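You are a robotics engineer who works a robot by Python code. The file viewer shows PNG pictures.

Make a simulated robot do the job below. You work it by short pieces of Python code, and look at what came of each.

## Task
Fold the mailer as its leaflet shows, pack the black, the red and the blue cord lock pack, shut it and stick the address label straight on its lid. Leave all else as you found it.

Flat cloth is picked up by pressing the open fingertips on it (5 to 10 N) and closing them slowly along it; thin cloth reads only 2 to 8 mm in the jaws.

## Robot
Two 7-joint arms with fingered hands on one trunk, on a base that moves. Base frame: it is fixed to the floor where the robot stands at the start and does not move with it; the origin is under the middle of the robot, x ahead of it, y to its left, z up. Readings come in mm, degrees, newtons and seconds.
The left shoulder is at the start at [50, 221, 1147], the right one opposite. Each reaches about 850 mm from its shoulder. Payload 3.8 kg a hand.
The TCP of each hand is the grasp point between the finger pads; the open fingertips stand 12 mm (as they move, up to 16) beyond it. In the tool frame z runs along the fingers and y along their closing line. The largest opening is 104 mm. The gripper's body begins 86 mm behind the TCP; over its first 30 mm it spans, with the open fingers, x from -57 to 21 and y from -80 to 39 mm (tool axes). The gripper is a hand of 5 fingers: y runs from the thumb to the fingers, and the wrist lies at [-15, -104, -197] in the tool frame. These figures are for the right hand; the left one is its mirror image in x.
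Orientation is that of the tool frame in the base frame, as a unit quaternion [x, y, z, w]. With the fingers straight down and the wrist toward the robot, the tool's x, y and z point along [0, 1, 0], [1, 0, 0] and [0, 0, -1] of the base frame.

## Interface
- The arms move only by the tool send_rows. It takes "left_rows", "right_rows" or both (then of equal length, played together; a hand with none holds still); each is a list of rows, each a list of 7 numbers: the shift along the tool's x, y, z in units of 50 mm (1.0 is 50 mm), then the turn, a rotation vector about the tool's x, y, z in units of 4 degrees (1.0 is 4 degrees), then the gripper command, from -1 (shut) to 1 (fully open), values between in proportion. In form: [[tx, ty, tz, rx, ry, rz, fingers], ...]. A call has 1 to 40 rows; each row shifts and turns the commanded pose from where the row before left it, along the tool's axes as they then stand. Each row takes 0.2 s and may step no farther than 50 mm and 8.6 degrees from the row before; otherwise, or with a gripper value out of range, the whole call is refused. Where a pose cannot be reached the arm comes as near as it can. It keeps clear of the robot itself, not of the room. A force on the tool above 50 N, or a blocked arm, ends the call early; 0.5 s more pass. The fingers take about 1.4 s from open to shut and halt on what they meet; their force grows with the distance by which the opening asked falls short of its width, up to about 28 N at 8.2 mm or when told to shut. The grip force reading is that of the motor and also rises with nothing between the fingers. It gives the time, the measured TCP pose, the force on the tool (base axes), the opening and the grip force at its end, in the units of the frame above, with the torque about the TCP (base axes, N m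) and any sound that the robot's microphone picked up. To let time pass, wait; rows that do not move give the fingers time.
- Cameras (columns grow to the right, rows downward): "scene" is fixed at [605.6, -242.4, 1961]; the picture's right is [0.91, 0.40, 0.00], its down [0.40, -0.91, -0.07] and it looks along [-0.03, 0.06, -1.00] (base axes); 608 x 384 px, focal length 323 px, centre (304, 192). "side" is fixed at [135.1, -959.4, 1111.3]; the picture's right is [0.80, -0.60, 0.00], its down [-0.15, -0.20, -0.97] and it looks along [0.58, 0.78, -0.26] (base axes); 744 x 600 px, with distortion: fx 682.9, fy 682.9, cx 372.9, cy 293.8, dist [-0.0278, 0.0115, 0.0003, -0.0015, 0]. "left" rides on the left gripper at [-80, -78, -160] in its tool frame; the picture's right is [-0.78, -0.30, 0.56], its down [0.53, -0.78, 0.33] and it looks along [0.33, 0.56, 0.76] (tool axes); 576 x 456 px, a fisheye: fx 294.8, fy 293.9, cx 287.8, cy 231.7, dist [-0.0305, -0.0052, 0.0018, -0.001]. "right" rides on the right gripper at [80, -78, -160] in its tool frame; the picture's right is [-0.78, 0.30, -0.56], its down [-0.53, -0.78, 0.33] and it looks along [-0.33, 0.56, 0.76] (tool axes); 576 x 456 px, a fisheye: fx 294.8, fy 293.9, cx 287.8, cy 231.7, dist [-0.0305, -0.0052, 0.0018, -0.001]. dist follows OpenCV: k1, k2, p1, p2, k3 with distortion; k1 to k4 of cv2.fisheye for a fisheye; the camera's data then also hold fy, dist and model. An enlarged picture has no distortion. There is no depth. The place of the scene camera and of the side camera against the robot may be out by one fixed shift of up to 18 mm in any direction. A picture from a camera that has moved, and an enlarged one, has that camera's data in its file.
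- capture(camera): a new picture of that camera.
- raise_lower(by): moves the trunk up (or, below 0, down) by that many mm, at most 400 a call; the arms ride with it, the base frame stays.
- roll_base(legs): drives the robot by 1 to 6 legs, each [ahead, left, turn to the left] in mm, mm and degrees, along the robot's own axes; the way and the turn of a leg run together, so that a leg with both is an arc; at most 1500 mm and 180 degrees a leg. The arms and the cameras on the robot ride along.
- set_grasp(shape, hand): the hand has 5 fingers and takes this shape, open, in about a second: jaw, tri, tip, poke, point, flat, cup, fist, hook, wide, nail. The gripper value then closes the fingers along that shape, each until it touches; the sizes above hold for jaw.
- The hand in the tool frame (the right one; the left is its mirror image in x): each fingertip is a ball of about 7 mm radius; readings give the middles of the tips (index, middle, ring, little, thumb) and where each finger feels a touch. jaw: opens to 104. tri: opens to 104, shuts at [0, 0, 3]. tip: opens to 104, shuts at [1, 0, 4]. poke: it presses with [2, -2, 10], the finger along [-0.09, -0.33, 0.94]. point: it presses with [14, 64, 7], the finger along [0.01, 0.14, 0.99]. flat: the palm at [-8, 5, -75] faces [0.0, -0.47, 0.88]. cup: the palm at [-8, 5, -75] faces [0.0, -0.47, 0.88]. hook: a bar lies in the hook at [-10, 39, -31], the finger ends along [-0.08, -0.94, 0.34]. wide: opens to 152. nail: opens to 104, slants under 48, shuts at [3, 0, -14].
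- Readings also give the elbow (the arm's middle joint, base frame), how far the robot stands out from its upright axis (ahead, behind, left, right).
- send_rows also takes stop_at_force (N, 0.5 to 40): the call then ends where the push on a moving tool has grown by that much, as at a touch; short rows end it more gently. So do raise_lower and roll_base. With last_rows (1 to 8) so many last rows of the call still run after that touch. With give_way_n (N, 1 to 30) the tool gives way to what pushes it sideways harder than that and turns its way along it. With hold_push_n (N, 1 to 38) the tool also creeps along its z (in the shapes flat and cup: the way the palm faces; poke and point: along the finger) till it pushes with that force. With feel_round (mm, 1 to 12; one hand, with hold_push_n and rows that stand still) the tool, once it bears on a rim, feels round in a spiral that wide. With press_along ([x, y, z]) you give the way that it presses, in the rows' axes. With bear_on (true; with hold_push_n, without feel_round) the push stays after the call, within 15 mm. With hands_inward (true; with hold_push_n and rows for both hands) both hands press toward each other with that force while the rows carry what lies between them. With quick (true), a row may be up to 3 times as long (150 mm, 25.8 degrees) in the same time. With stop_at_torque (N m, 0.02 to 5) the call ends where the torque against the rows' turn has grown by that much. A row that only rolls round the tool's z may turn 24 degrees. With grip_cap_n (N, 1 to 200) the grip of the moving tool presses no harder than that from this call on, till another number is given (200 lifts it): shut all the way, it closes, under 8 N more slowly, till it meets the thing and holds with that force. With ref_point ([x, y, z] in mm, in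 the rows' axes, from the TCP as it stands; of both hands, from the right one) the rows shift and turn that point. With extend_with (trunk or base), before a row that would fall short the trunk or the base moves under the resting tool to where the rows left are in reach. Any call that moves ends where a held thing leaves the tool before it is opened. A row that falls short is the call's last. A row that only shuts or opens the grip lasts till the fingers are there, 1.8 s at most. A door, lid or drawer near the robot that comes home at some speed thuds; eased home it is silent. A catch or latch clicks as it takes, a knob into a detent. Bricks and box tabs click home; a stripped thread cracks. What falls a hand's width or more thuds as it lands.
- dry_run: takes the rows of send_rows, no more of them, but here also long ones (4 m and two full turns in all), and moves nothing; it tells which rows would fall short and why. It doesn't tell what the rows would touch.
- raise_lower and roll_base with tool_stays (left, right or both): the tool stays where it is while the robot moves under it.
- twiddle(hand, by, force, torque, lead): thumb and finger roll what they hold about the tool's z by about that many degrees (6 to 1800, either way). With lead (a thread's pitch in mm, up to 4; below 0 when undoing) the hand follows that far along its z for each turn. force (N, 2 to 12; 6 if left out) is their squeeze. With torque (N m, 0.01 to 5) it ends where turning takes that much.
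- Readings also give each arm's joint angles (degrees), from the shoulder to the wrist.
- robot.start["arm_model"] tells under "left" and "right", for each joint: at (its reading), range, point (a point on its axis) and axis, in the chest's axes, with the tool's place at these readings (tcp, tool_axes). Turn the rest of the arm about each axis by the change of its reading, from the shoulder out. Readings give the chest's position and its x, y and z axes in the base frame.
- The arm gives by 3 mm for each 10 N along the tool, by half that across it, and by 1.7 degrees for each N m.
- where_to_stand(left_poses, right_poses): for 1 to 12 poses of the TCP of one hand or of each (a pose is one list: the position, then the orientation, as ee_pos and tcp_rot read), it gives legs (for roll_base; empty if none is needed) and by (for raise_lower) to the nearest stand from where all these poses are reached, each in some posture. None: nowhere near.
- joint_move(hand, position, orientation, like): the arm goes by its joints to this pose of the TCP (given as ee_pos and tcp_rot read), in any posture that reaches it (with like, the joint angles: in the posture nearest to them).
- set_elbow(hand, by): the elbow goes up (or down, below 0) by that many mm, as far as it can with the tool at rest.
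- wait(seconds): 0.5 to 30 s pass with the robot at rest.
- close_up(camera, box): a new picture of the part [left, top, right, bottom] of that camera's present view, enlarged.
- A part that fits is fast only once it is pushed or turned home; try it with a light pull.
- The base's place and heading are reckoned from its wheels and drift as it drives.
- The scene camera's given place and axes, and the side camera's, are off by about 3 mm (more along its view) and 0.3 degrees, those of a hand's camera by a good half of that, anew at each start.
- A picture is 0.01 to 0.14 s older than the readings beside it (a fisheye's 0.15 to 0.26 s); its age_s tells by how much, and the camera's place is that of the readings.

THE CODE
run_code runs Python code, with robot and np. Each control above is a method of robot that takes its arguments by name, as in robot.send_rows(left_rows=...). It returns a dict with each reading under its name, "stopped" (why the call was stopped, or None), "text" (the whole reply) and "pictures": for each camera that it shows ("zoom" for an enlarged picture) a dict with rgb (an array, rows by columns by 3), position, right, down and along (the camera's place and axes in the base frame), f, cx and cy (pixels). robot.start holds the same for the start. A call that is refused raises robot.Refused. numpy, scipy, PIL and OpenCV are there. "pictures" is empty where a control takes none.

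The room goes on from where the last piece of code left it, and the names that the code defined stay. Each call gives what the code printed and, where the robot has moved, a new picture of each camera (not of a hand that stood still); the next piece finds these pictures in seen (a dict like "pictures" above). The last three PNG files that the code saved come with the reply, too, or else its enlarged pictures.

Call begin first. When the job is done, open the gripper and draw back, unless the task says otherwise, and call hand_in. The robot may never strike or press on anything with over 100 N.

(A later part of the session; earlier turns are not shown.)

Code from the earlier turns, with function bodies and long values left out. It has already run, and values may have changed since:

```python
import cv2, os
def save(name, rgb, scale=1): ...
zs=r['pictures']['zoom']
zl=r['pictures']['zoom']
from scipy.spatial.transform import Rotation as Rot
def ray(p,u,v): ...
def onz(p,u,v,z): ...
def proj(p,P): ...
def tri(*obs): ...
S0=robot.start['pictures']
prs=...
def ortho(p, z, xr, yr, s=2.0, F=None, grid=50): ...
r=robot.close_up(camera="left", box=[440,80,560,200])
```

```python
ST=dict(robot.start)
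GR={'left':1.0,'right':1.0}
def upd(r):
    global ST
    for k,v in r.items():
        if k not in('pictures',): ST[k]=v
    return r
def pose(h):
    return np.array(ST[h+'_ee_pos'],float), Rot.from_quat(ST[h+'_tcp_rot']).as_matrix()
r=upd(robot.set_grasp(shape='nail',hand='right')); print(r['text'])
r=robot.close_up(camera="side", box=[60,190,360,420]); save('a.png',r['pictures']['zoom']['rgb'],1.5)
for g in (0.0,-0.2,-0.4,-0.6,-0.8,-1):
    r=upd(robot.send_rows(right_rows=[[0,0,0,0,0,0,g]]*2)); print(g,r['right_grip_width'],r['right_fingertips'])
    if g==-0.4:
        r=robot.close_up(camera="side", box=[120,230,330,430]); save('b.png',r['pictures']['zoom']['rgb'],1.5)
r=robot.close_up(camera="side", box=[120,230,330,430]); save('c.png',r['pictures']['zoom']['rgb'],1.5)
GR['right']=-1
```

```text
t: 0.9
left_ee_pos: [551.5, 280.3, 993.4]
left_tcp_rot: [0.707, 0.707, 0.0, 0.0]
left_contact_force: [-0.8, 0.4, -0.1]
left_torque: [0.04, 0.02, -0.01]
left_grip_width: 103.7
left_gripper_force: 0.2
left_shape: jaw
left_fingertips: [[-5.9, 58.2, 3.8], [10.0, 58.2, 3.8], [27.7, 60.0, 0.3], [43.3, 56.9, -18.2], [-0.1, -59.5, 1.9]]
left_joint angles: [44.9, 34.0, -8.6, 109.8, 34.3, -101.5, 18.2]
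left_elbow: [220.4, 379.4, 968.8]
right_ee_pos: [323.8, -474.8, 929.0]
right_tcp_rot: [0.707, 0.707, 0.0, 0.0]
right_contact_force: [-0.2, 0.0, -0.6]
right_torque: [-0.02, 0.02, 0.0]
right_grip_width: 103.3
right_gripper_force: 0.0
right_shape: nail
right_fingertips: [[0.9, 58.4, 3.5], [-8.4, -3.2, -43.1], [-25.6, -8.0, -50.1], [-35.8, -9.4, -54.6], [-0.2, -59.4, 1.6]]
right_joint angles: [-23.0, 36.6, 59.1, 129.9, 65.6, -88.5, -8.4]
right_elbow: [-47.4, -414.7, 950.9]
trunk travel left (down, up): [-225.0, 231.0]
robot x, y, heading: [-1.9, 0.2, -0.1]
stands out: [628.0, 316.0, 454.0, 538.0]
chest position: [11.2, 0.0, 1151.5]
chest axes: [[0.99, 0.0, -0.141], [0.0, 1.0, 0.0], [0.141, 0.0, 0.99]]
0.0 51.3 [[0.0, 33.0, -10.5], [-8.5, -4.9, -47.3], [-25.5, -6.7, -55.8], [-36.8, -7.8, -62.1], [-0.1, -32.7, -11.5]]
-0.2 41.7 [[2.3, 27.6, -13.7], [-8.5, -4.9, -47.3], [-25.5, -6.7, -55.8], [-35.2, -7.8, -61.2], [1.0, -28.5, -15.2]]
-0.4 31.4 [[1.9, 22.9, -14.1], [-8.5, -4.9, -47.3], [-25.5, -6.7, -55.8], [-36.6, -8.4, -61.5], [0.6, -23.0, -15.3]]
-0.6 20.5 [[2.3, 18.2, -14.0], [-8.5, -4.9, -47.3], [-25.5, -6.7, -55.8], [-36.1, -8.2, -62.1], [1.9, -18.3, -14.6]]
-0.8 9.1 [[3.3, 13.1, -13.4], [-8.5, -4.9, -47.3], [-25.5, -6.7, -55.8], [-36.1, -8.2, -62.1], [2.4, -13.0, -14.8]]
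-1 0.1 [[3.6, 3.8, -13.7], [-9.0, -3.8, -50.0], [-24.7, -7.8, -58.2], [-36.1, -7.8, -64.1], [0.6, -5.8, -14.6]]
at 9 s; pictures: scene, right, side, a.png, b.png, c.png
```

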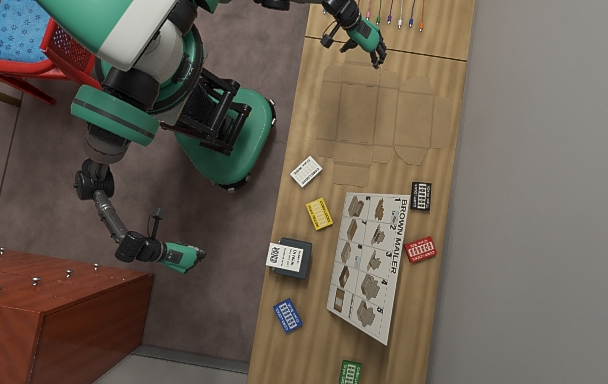

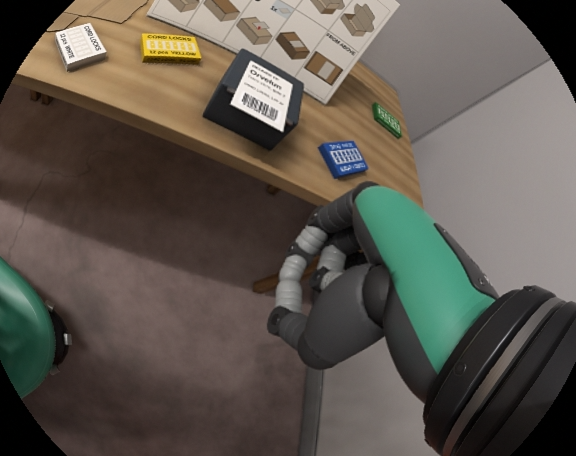

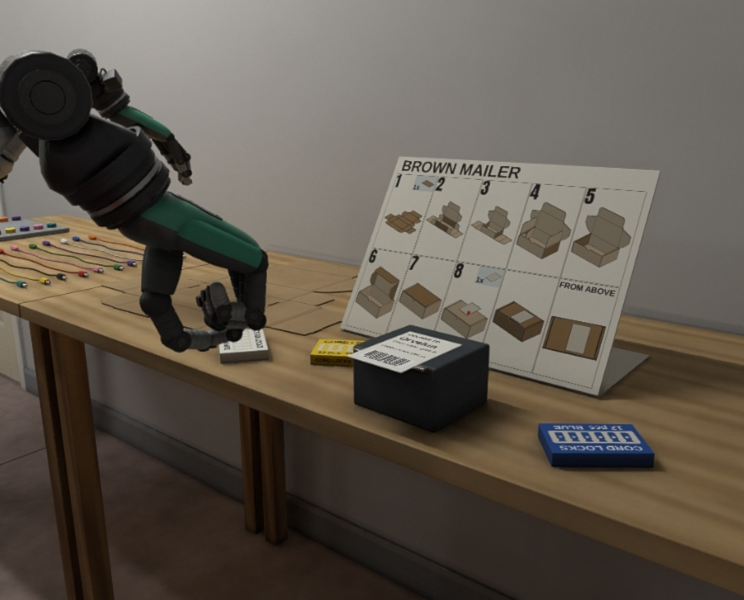

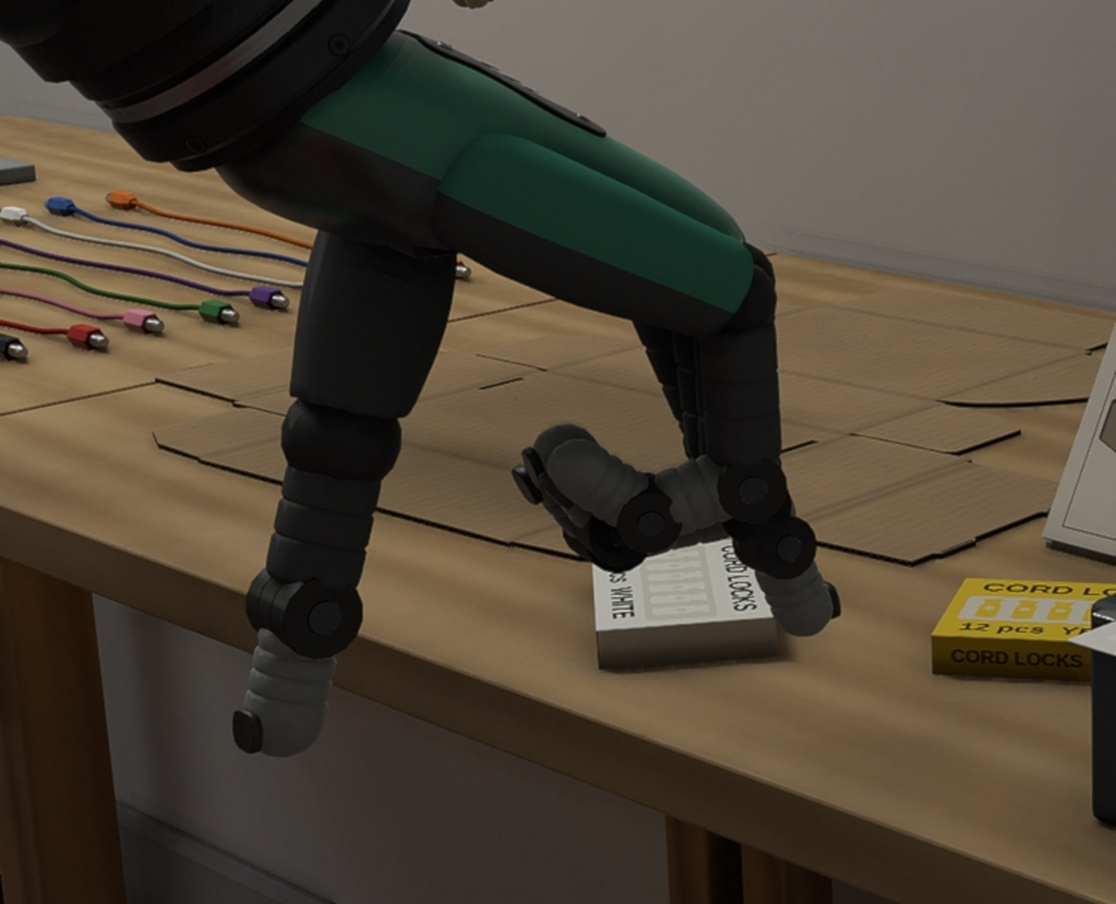

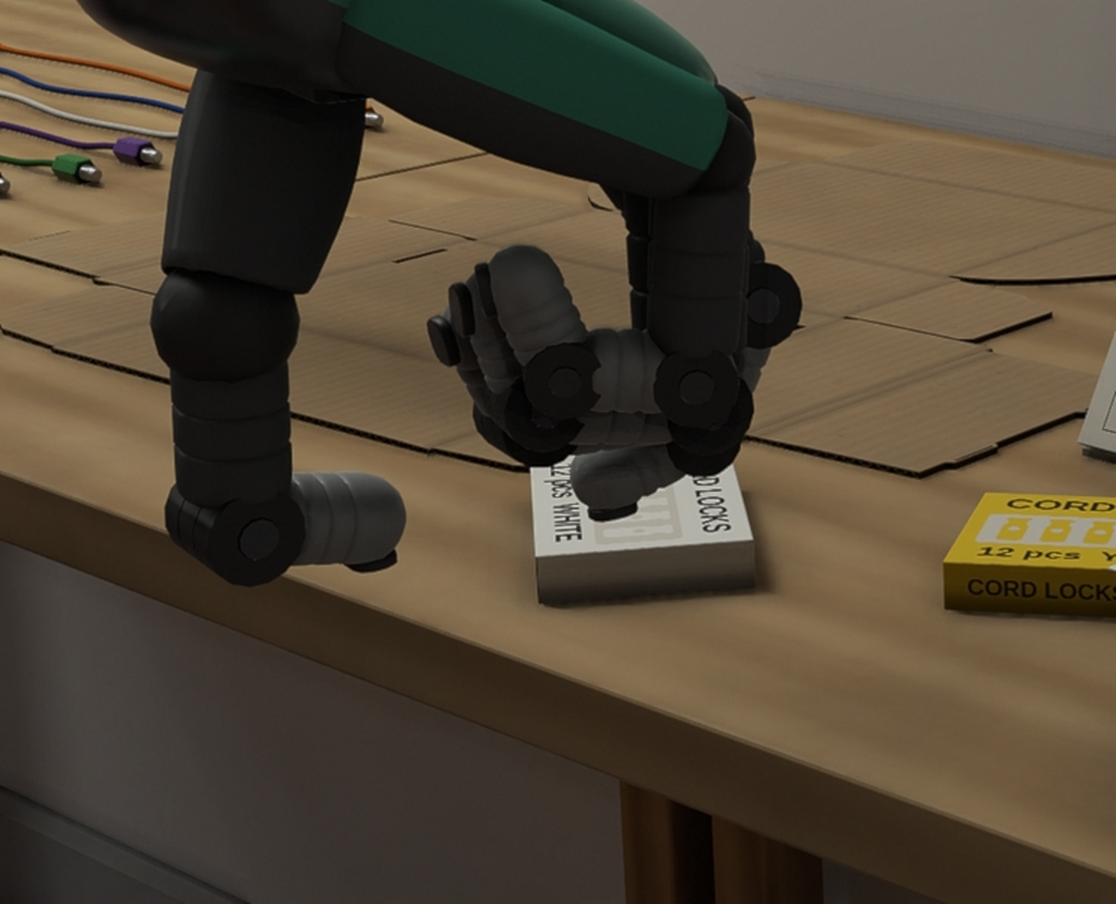

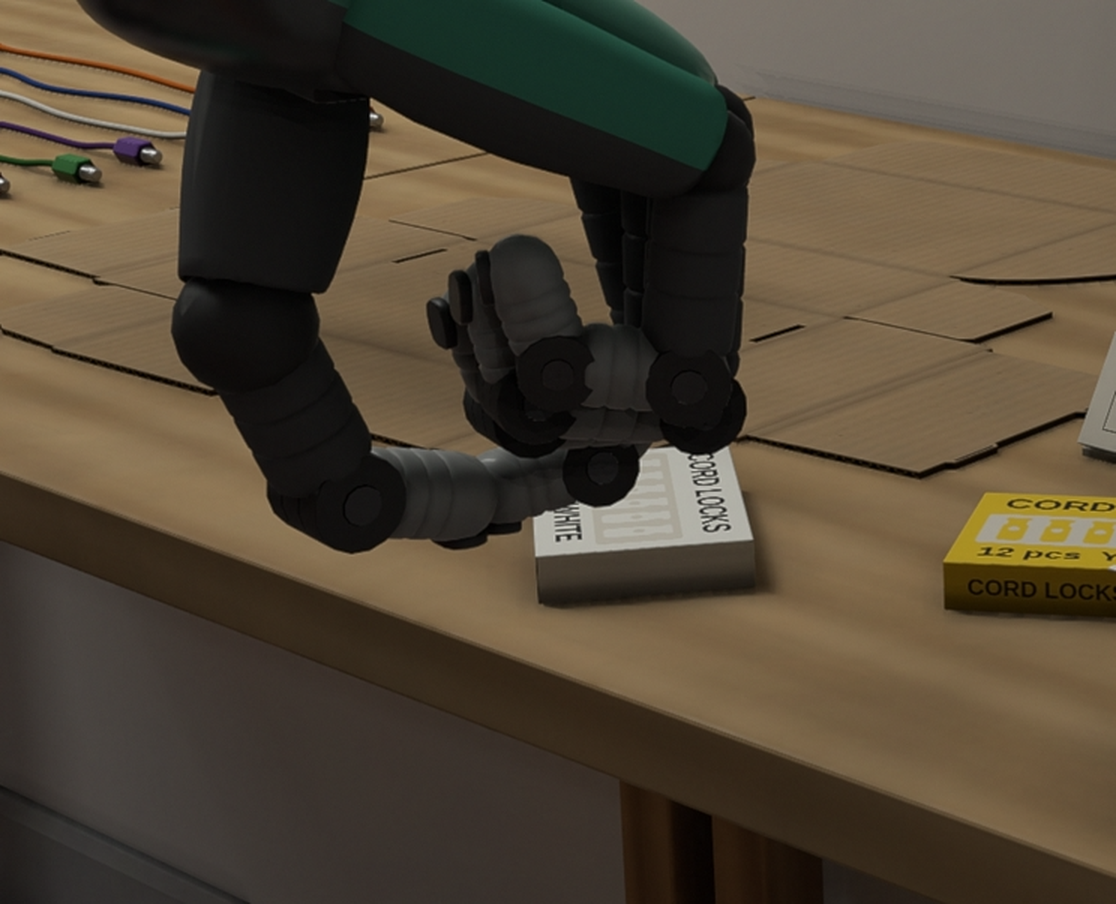

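```python
ims=[];SHP={}
def shot(tag):
    r=robot.close_up(camera="side", box=[100,160,380,420]); p=r['pictures']['zoom']; SHP[tag]=(p,pose('right'),ST['right_fingertips'])
    im=np.ascontiguousarray(np.clip(p['rgb'].astype(float)*1.6,0,255).astype(np.uint8)); cv2.putText(im,tag,(10,30),0,1,(0,255,255),2); ims.append(im); print(tag,ST['right_grip_width'],ST['right_fingertips'])
for s,gs in (('poke',[None]),('point',[None]),('flat',[None]),('hook',[None,-1]),('tip',[None,-0.5,-1]),('jaw',[None,-0.5,-1]),('fist',[None])):
    for g in gs:
        if g is None: upd(robot.set_grasp(shape=s,hand='right'))
        else: upd(robot.send_rows(right_rows=[[0,0,0,0,0,0,g]]*2))
        shot(f'{s} {g}')
for i,n in enumerate('abc'):
    q=ims[4*i:4*i+4]; save(n+'.png',np.vstack([np.hstack(q[:2]),np.hstack(q[2:])]))
```

```text
poke None 0.1 [[0.9, 6.9, 5.5], [-8.7, -2.5, -44.0], [-24.7, -7.8, -51.3], [-37.7, -7.5, -55.5], [11.0, 0.6, -38.2]]
point None 0.1 [[13.9, 62.1, 1.5], [-9.6, -7.2, -55.2], [-24.4, -11.4, -56.8], [-36.7, -9.9, -61.6], [19.2, 34.1, -29.1]]
flat None 0.1 [[11.6, 92.3, -20.4], [-12.2, 100.6, -14.3], [-33.1, 93.8, -18.7], [-55.9, 66.5, -27.9], [39.5, 55.5, -46.6]]
hook None 40.0 [[8.9, 35.9, -14.5], [-9.3, 39.7, -8.7], [-28.3, 33.6, -15.2], [-48.3, 27.3, -26.9], [49.1, 48.5, -42.0]]
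hook -1 0.6 [[8.4, 3.5, -57.6], [-9.7, 2.1, -56.1], [-27.2, -1.4, -58.0], [-44.3, -2.0, -60.8], [39.4, 52.9, -44.0]]
tip None 95.6 [[2.1, 52.1, 4.5], [-8.9, -3.0, -48.2], [-24.4, -5.4, -55.6], [-38.1, -6.3, -61.4], [8.5, -53.0, 3.9]]
tip -0.5 22.7 [[0.1, 18.9, 3.6], [-9.3, -3.4, -47.3], [-25.3, -7.5, -54.8], [-34.9, -8.9, -61.7], [0.2, -20.6, 2.6]]
tip -1 0.0 [[3.5, 2.0, 3.2], [-8.8, -3.0, -49.5], [-24.1, -6.7, -58.2], [-35.7, -7.7, -64.3], [-3.8, -4.0, 2.3]]
jaw None 94.8 [[5.1, 53.8, 4.5], [-10.7, 50.2, 4.0], [-28.0, 53.8, 2.2], [-44.5, 46.6, -14.4], [-1.3, -54.7, 3.5]]
jaw -0.5 24.6 [[6.2, 19.3, 3.7], [-11.0, 19.7, 4.1], [-26.4, 20.5, 0.4], [-42.5, 23.1, -12.2], [0.1, -21.0, 3.4]]
jaw -1 0.0 [[7.0, 6.0, 4.2], [-9.6, 1.9, 3.1], [-27.4, 3.6, 0.5], [-43.2, 5.6, -11.8], [-0.1, 0.9, 0.1]]
fist None 0.0 [[6.5, -6.9, -58.6], [-10.8, -7.9, -56.5], [-25.7, -10.4, -59.9], [-36.6, -10.3, -62.2], [20.9, 21.0, -18.8]]
at 29 s; pictures: scene, side, a.png, b.png, c.png
```

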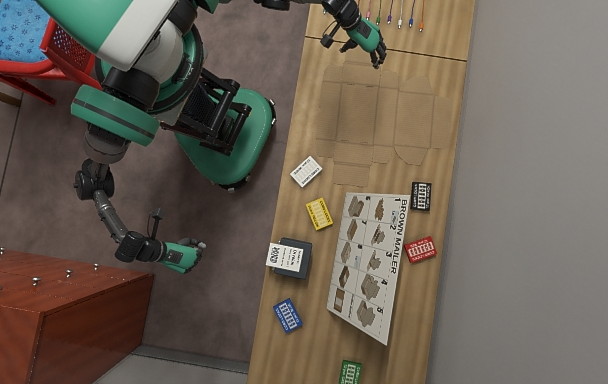

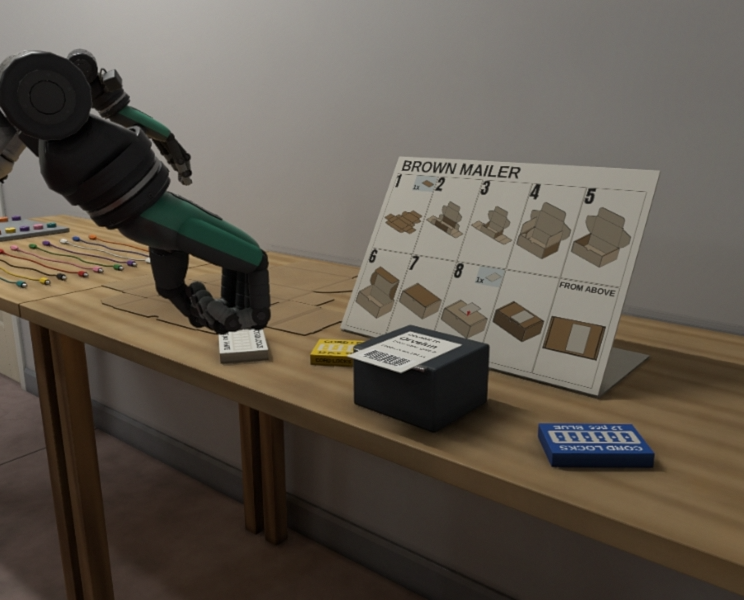

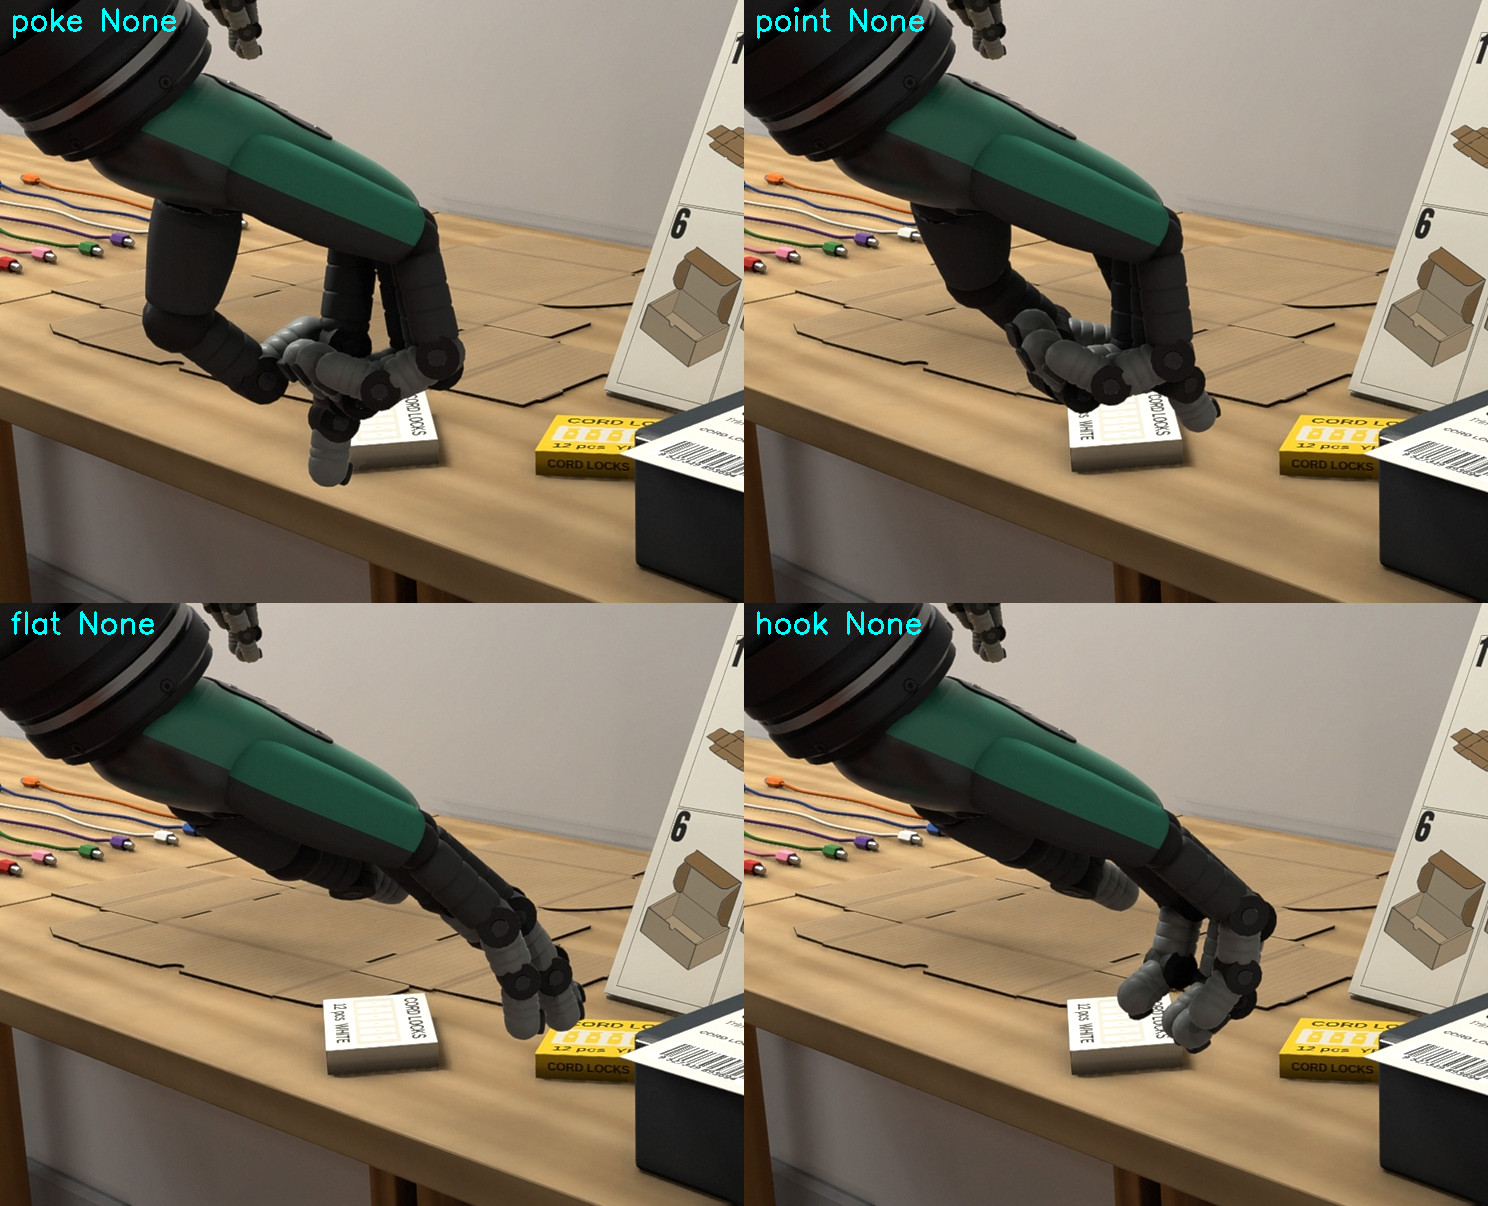

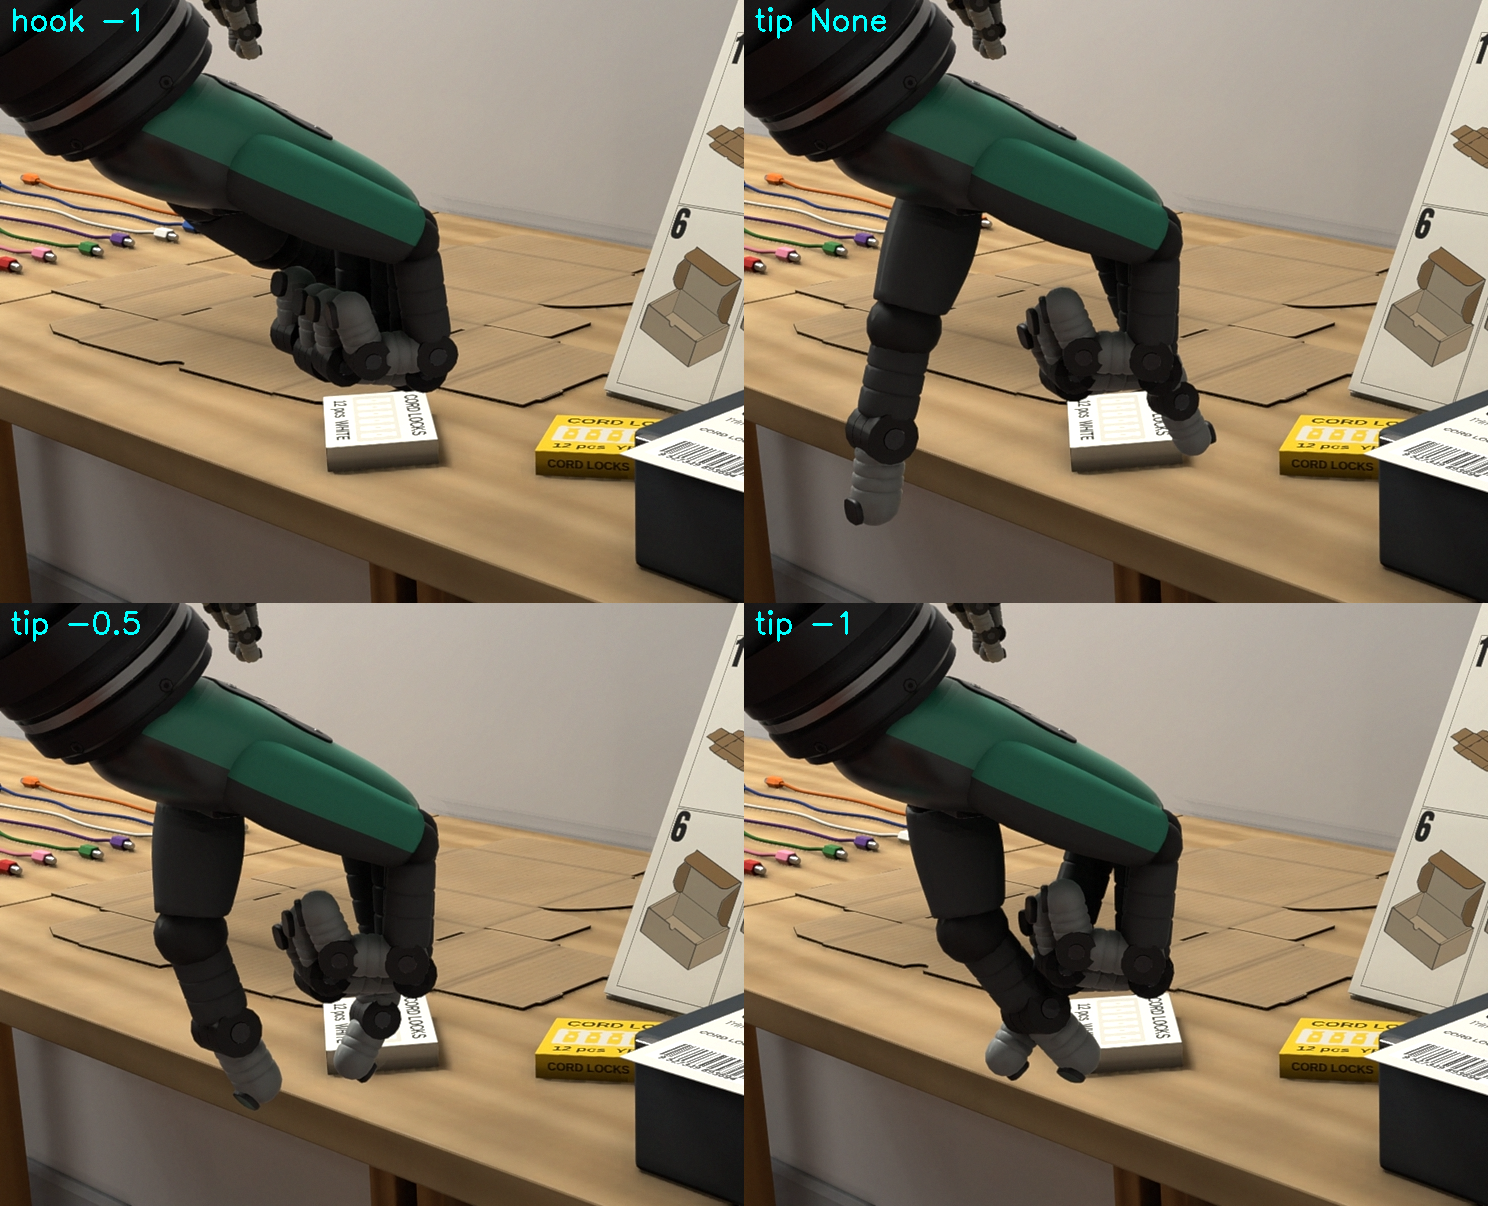

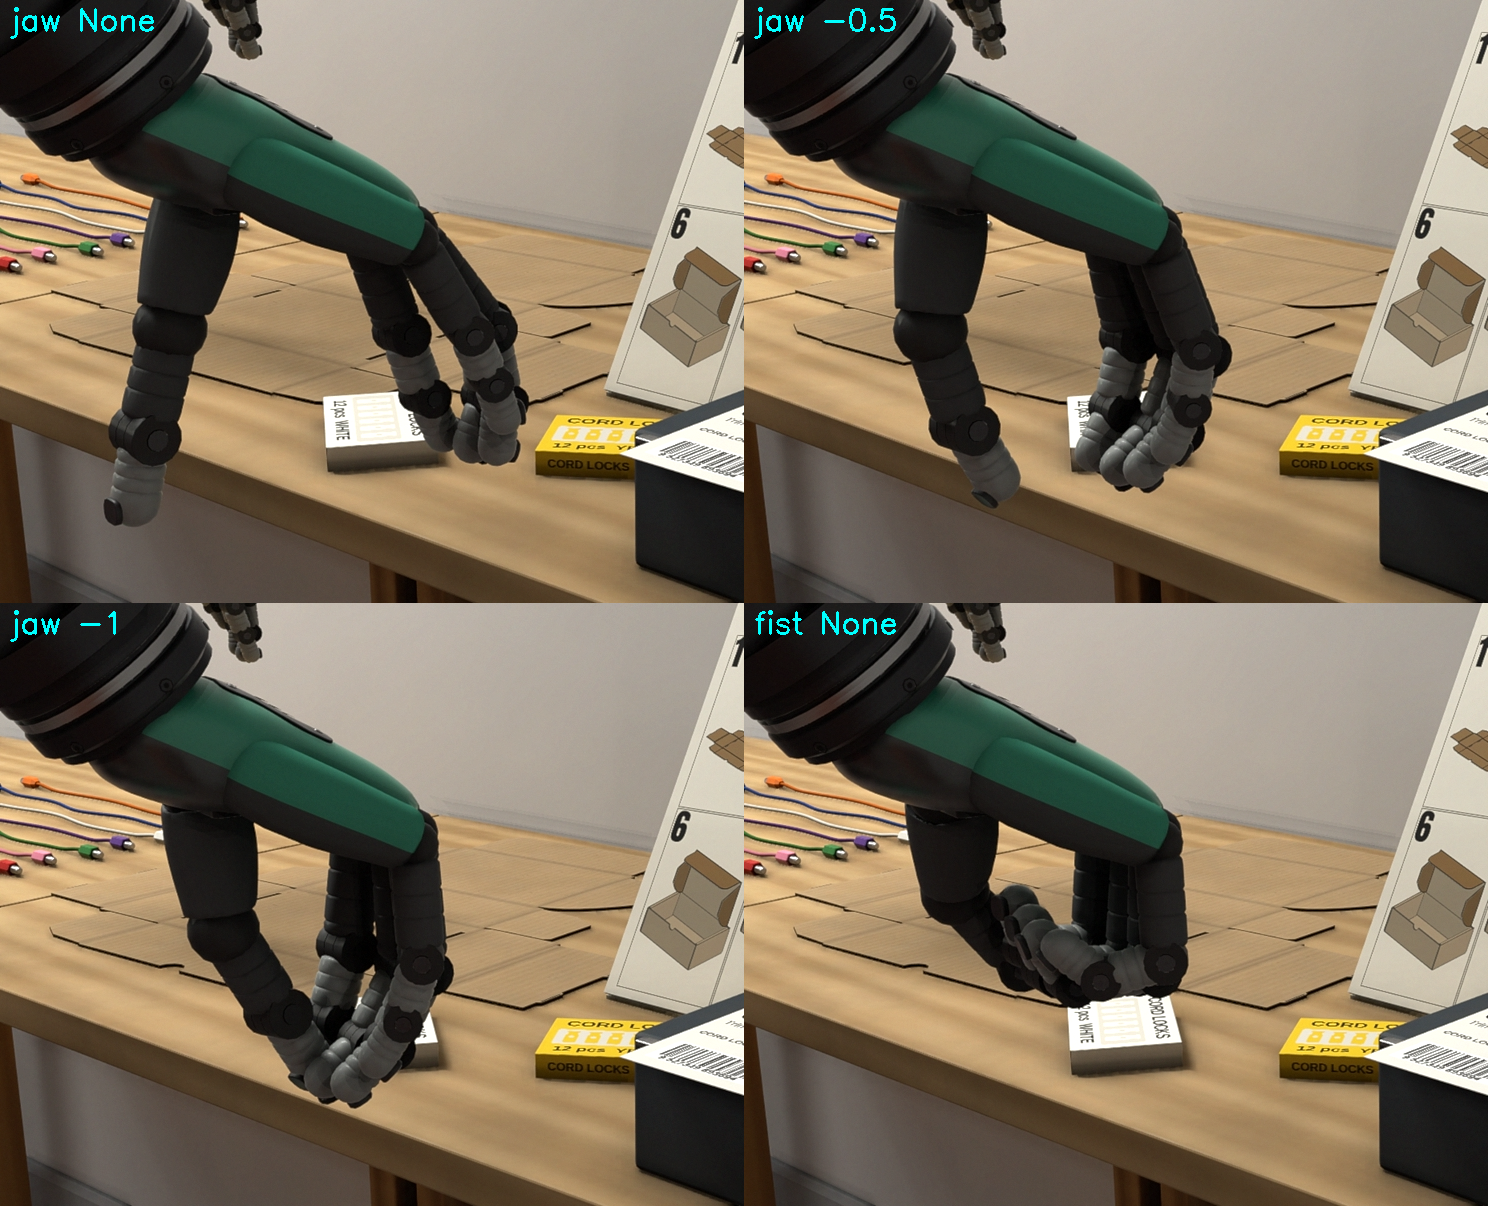

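```python
import time
upd(robot.set_grasp(shape='nail',hand='right'))
upd(robot.send_rows(right_rows=[[0,0,0,0,0,0,-0.15]]*3)); GR['right']=-0.15
print(ST['right_fingertips'],ST['right_grip_width'])
r=robot.close_up(camera="side", box=[140,280,265,380]); save('a.png',np.clip(r['pictures']['zoom']['rgb']*1.8,0,255),1.8)
r=robot.close_up(camera="right", box=[230,240,350,370]); save('b.png',np.clip(r['pictures']['zoom']['rgb']*1.5,0,255),1.8)
AM=robot.start['arm_model']
def rotax(a,th):
    a=a/np.linalg.norm(a); K=np.array([[0,-a[2],a[1]],[a[2],0,-a[0]],[-a[1],a[0],0]])
    return np.eye(3)+np.sin(th)*K+(1-np.cos(th))*K@K
def fk(h,q,full=False):
    m=AM[h]; R=np.eye(3); t=np.zeros(3); pts=[];axs=[]
    for i in range(7):
        a=np.array(m['axis'][i]); p=np.array(m['point'][i])
        pts.append(R@p+t); axs.append(R@a)
        Ri=rotax(a,np.radians(q[i]-m['at'][i])); t=t+R@(p-Ri@p); R=R@Ri
    P=R@np.array(m['tcp'])+t; Rt=R@np.array(m['tool_axes']).T
    return (P,Rt,np.array(pts),np.array(axs)) if full else (P,Rt)
def chest():
    return np.array(ST['chest position']),np.array(ST['chest axes']).T
for h in('left','right'):
    c,C=chest(); P,Rt,pts,axs=fk(h,ST[h+'_joint angles'],True); print(C@P+c,ST[h+'_ee_pos']); print((pts-P)@Rt, axs@Rt)
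```

```text
[[1.0, 29.2, -14.3], [-9.0, -3.3, -47.3], [-25.2, -6.3, -54.7], [-36.8, -7.4, -61.2], [1.4, -29.8, -14.9]] 43.7
[551.78 279.72 993.25] [551.5, 280.3, 993.3]
[[-127.49 -501.22 -152.69]
 [ -58.49 -501.21 -152.67]
 [  -9.46 -457.69  -94.57]
 [ 101.12 -331.22   25.55]
 [  83.29 -243.5   -36.76]
 [  15.   -104.44 -197.2 ]
 [  15.    -71.3  -153.28]] [[-1.   -0.   -0.  ]
 [-0.    0.8  -0.6 ]
 [-0.56 -0.5  -0.66]
 [-0.82  0.21  0.53]
 [ 0.31 -0.62  0.72]
 [-0.95 -0.25  0.19]
 [ 0.   -0.6  -0.8 ]]
[ 322.96 -475.02  928.93] [323.9, -474.8, 929.0]
[[ 323.06 -272.52 -216.86]
 [ 253.96 -272.52 -216.86]
 [ 201.78 -308.84 -156.64]
 [  59.45 -372.59  -21.18]
 [  17.51 -284.1   -69.12]
 [ -14.96 -104.46 -197.26]
 [ -15.05  -71.41 -153.37]] [[-1.   -0.   -0.  ]
 [ 0.   -0.86 -0.52]
 [-0.6  -0.41  0.69]
 [-0.41 -0.58 -0.7 ]
 [-0.15  0.81 -0.57]
 [-0.99 -0.12  0.09]
 [-0.    0.6   0.8 ]]
at 32 s; pictures: scene, right, side, a.png, b.png
```

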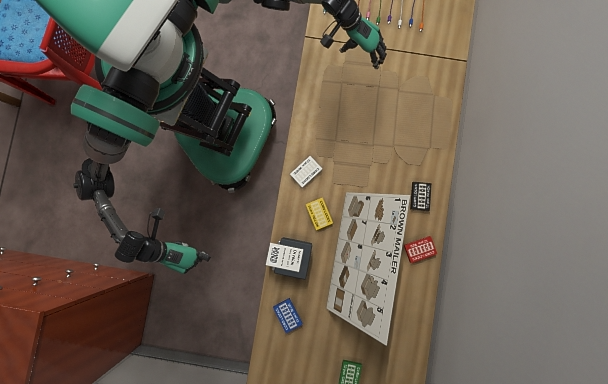

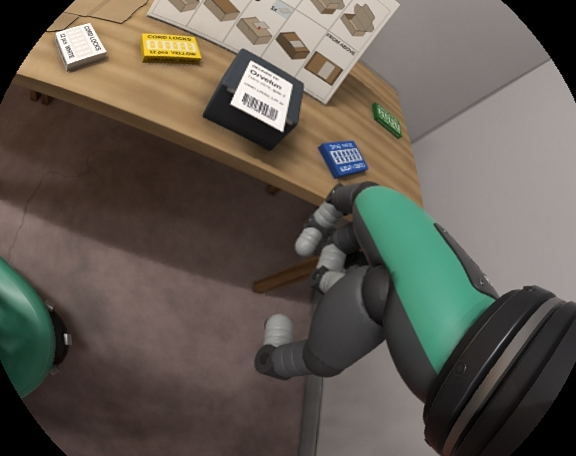

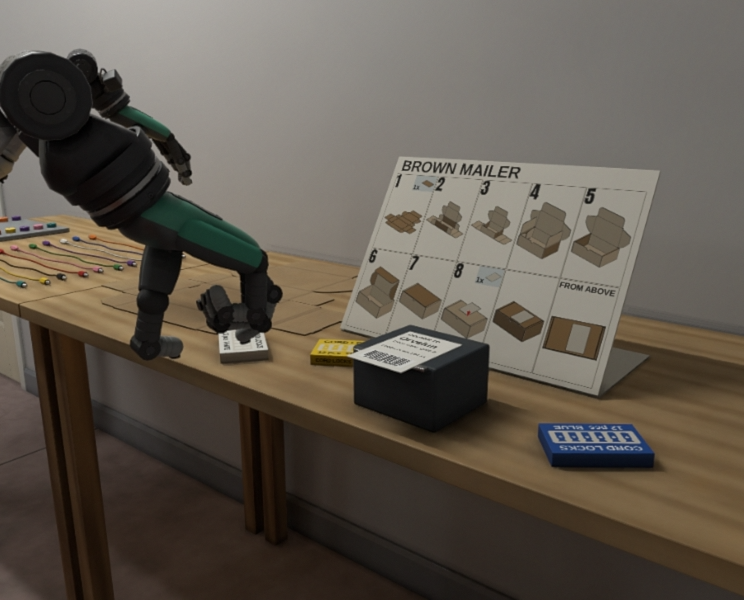

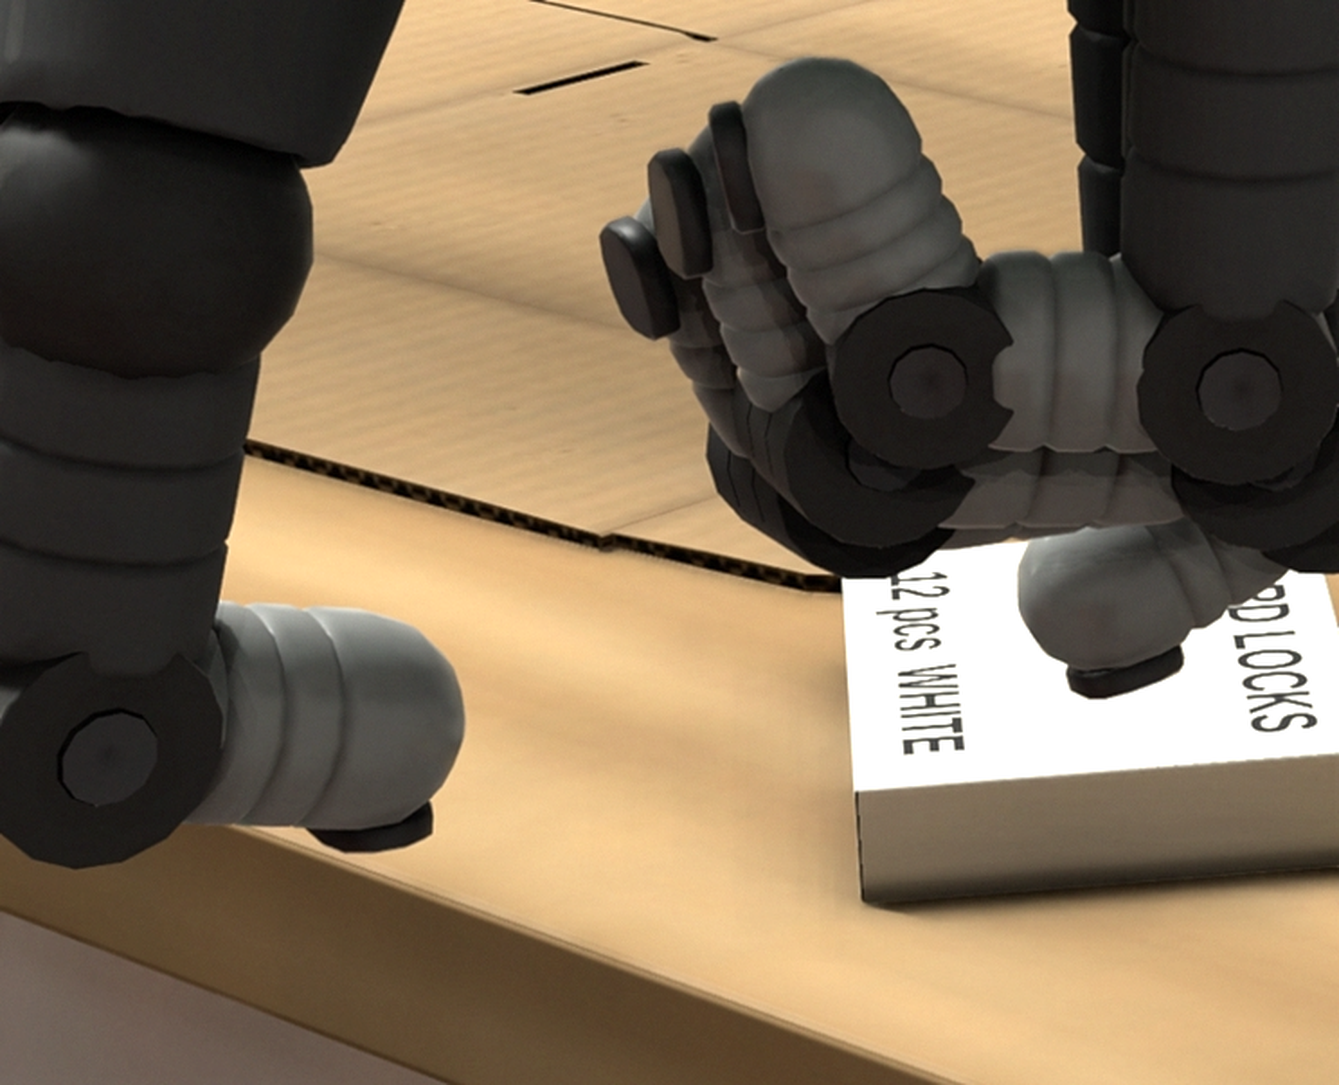

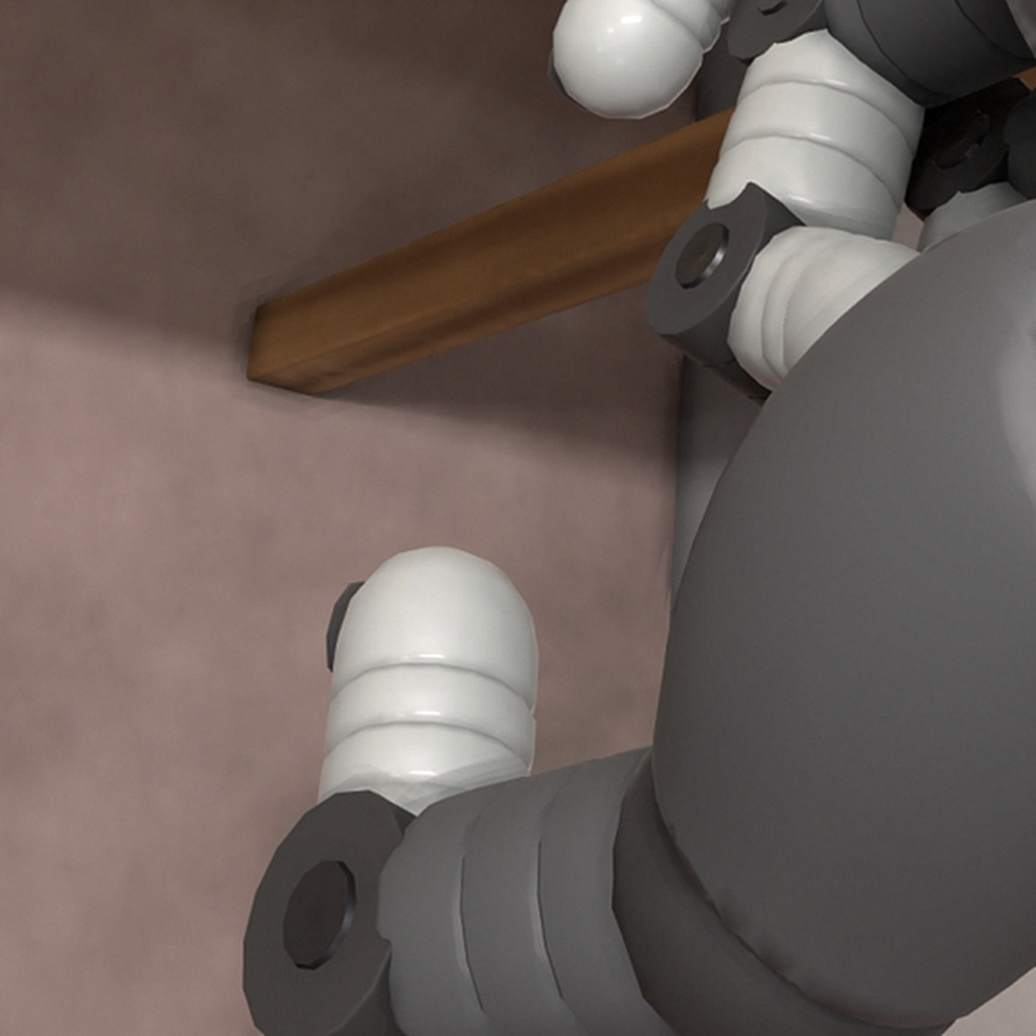

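```python
def ik(h,P,R,q0,it=80,mid=0.0,margin=3):
    lo,hi=np.array(AM[h]['range']).T; lo=lo+margin; hi=hi-margin
    q=np.clip(np.array(q0,float),lo,hi)
    for k in range(it):
        p,r,pts,axs=fk(h,q,True)
        e=np.r_[(P-p)/200,Rot.from_matrix(R@r.T).as_rotvec()]
        if np.linalg.norm(e)<2e-3 and (mid==0 or k>15): break
        J=np.vstack([np.cross(axs,p-pts).T/200,axs.T])
        w=np.ones(7)
        for rep in range(2):
            Jw=J*w; Ji=Jw.T@np.linalg.inv(Jw@Jw.T+1e-3*np.eye(6))
            dq=Ji@e
            if mid: 
                s=(q-(lo+hi)/2)/((hi-lo)/2); dq=dq+w*((np.eye(7)-Ji@Jw)@(-mid*s**5))
            bad=((q<=lo+1e-6)&(dq<0))|((q>=hi-1e-6)&(dq>0))
            if not bad.any(): break
            w[bad]=0
        n=np.abs(dq).max()
        if n>0.3: dq*=0.3/n
        q=np.clip(q+np.degrees(dq),lo,hi)
    p,r=fk(h,q)
    return q,np.linalg.norm(P-p),np.degrees(np.linalg.norm(Rot.from_matrix(R@r.T).as_rotvec()))
RD=np.array([[0,1,0],[1,0,0],[0,0,-1]],float)
def Rx(a): return rotax(np.array([1.,0,0]),np.radians(a))
def Ry(a): return rotax(np.array([0,1.,0]),np.radians(a))
def Rz(a): return rotax(np.array([0,0,1.]),np.radians(a))
def ori(yaw=0,pitch=0,roll=0):
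    # yaw: heading of tool y (left +); pitch + : fingers tip forward/up ; roll + : about heading axis (fingers tip to the left)
    return Rz(yaw)@Rx(roll)@Ry(-pitch)@RD
seeds=[[45,34,-9,110,34,-101,18],[20,40,30,90,40,-60,0],[30,60,60,70,0,-40,0],[10,20,0,100,0,-90,0],[0,70,60,100,60,-40,-30]]
for D in (450,520,590):
  for H in (365,465,565):
    c=np.array([-D,0,H]); C=Ry(8)
    out=[]
    for P in ([-140,-40,10],[0,0,10],[0,-120,80],[140,-100,20],[140,0,220],[0,-250,10]):
        s=''
        for yaw in (-90,-60,-30,0,30,60,90,120):
            ok=False
            for sd in seeds[:3]:
                q,ep,er=ik('right',C.T@(np.array(P)-c),C.T@ori(yaw),sd,it=40)
                if ep<2 and er<1: ok=True;break
            s+='#' if ok else '.'
        out.append(s)
    print(D,H,out)
```

```text
450 365 ['.#######', '.#######', '########', '#######.', '.######.', '########']
450 465 ['########', '.#######', '.#######', '.######.', '.######.', '########']
450 565 ['########', '########', '########', '..####..', '.######.', '########']
520 365 ['.#######', '.#######', '.#######', '.#####..', '..####..', '########']
520 465 ['.#######', '########', '########', '..###...', '..####..', '########']
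520 565 ['########', '.######.', '########', '........', '..####..', '#######.']
590 365 ['.#######', '.######.', '.#######', '...#....', '...#....', '#######.']
590 465 ['########', '.#####..', '#######.', '........', '...#....', '######..']
590 565 ['########', '...##...', '.#####..', '........', '........', '.####...']
at 32 s; pictures: none, as the robot has not moved
```

```python
for uv in [(30,325),(48,328),(88,347),(0,307),(744,553)]: print(uv,onz(S0['side'],*uv,760),onz(S0['side'],*uv,786))
r=robot.close_up(camera="scene", box=[60,10,320,210]); z=r['pictures']['zoom']; save('a.png',np.clip(z['rgb']*1.4,0,255),2)
for uv in [(275,110),(235,190),(270,100),(255,92),(180,150)]: print(uv,onz(S0['scene'],*uv,150),onz(S0['scene'],*uv,250))
for uv in [(250,108),(232,150),(205,72),(178,130)]: print(uv,onz(S0['scene'],*uv,400),onz(S0['scene'],*uv,600),onz(S0['scene'],*uv,800))
r=robot.close_up(camera="left", box=[430,300,576,456]); save('b.png',np.clip(r['pictures']['zoom']['rgb']*1.4,0,255),1.5)
```

```text
(30, 325) [329.07 292.98 760.  ] [314.72 200.29 786.  ]
(48, 328) [350.36 255.98 760.  ] [334.43 166.03 786.  ]
(88, 347) [378.75 113.31 760.  ] [360.71  33.92 786.  ]
(0, 307) [306.52 451.15 760.  ] [293.84 346.75 786.  ]
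(744, 553) [ 673.73 -752.41  760.  ] [ 633.87 -767.73  786.  ]
(275, 110) [212.78 235.6  150.  ] [234.47 209.2  250.  ]
(235, 190) [ 195.6  -273.55  150.  ] [ 218.24 -271.83  250.  ]
(270, 100) [162.59 277.31 150.  ] [187.05 248.61 250.  ]
(255, 92) [ 64.55 285.26 150.  ] [ 94.42 256.12 250.  ]
(180, 150) [-184.49 -193.22  150.  ] [-140.86 -195.94  250.  ]
(250, 108) [150.19 128.9  400.  ] [208.54  81.33 600.  ] [266.89  33.76 800.  ]
(232, 150) [156.82 -97.2  400.  ] [ 214.32 -115.8   600.  ] [ 271.82 -134.41  800.  ]
(205, 72) [-130.12  204.51  400.  ] [-35.85 147.25 600.  ] [ 58.41  89.99 800.  ]
(178, 130) [-126.99 -114.3   400.  ] [ -33.13 -130.71  600.  ] [  60.73 -147.13  800.  ]
at 32 s; pictures: a.png, b.png
```

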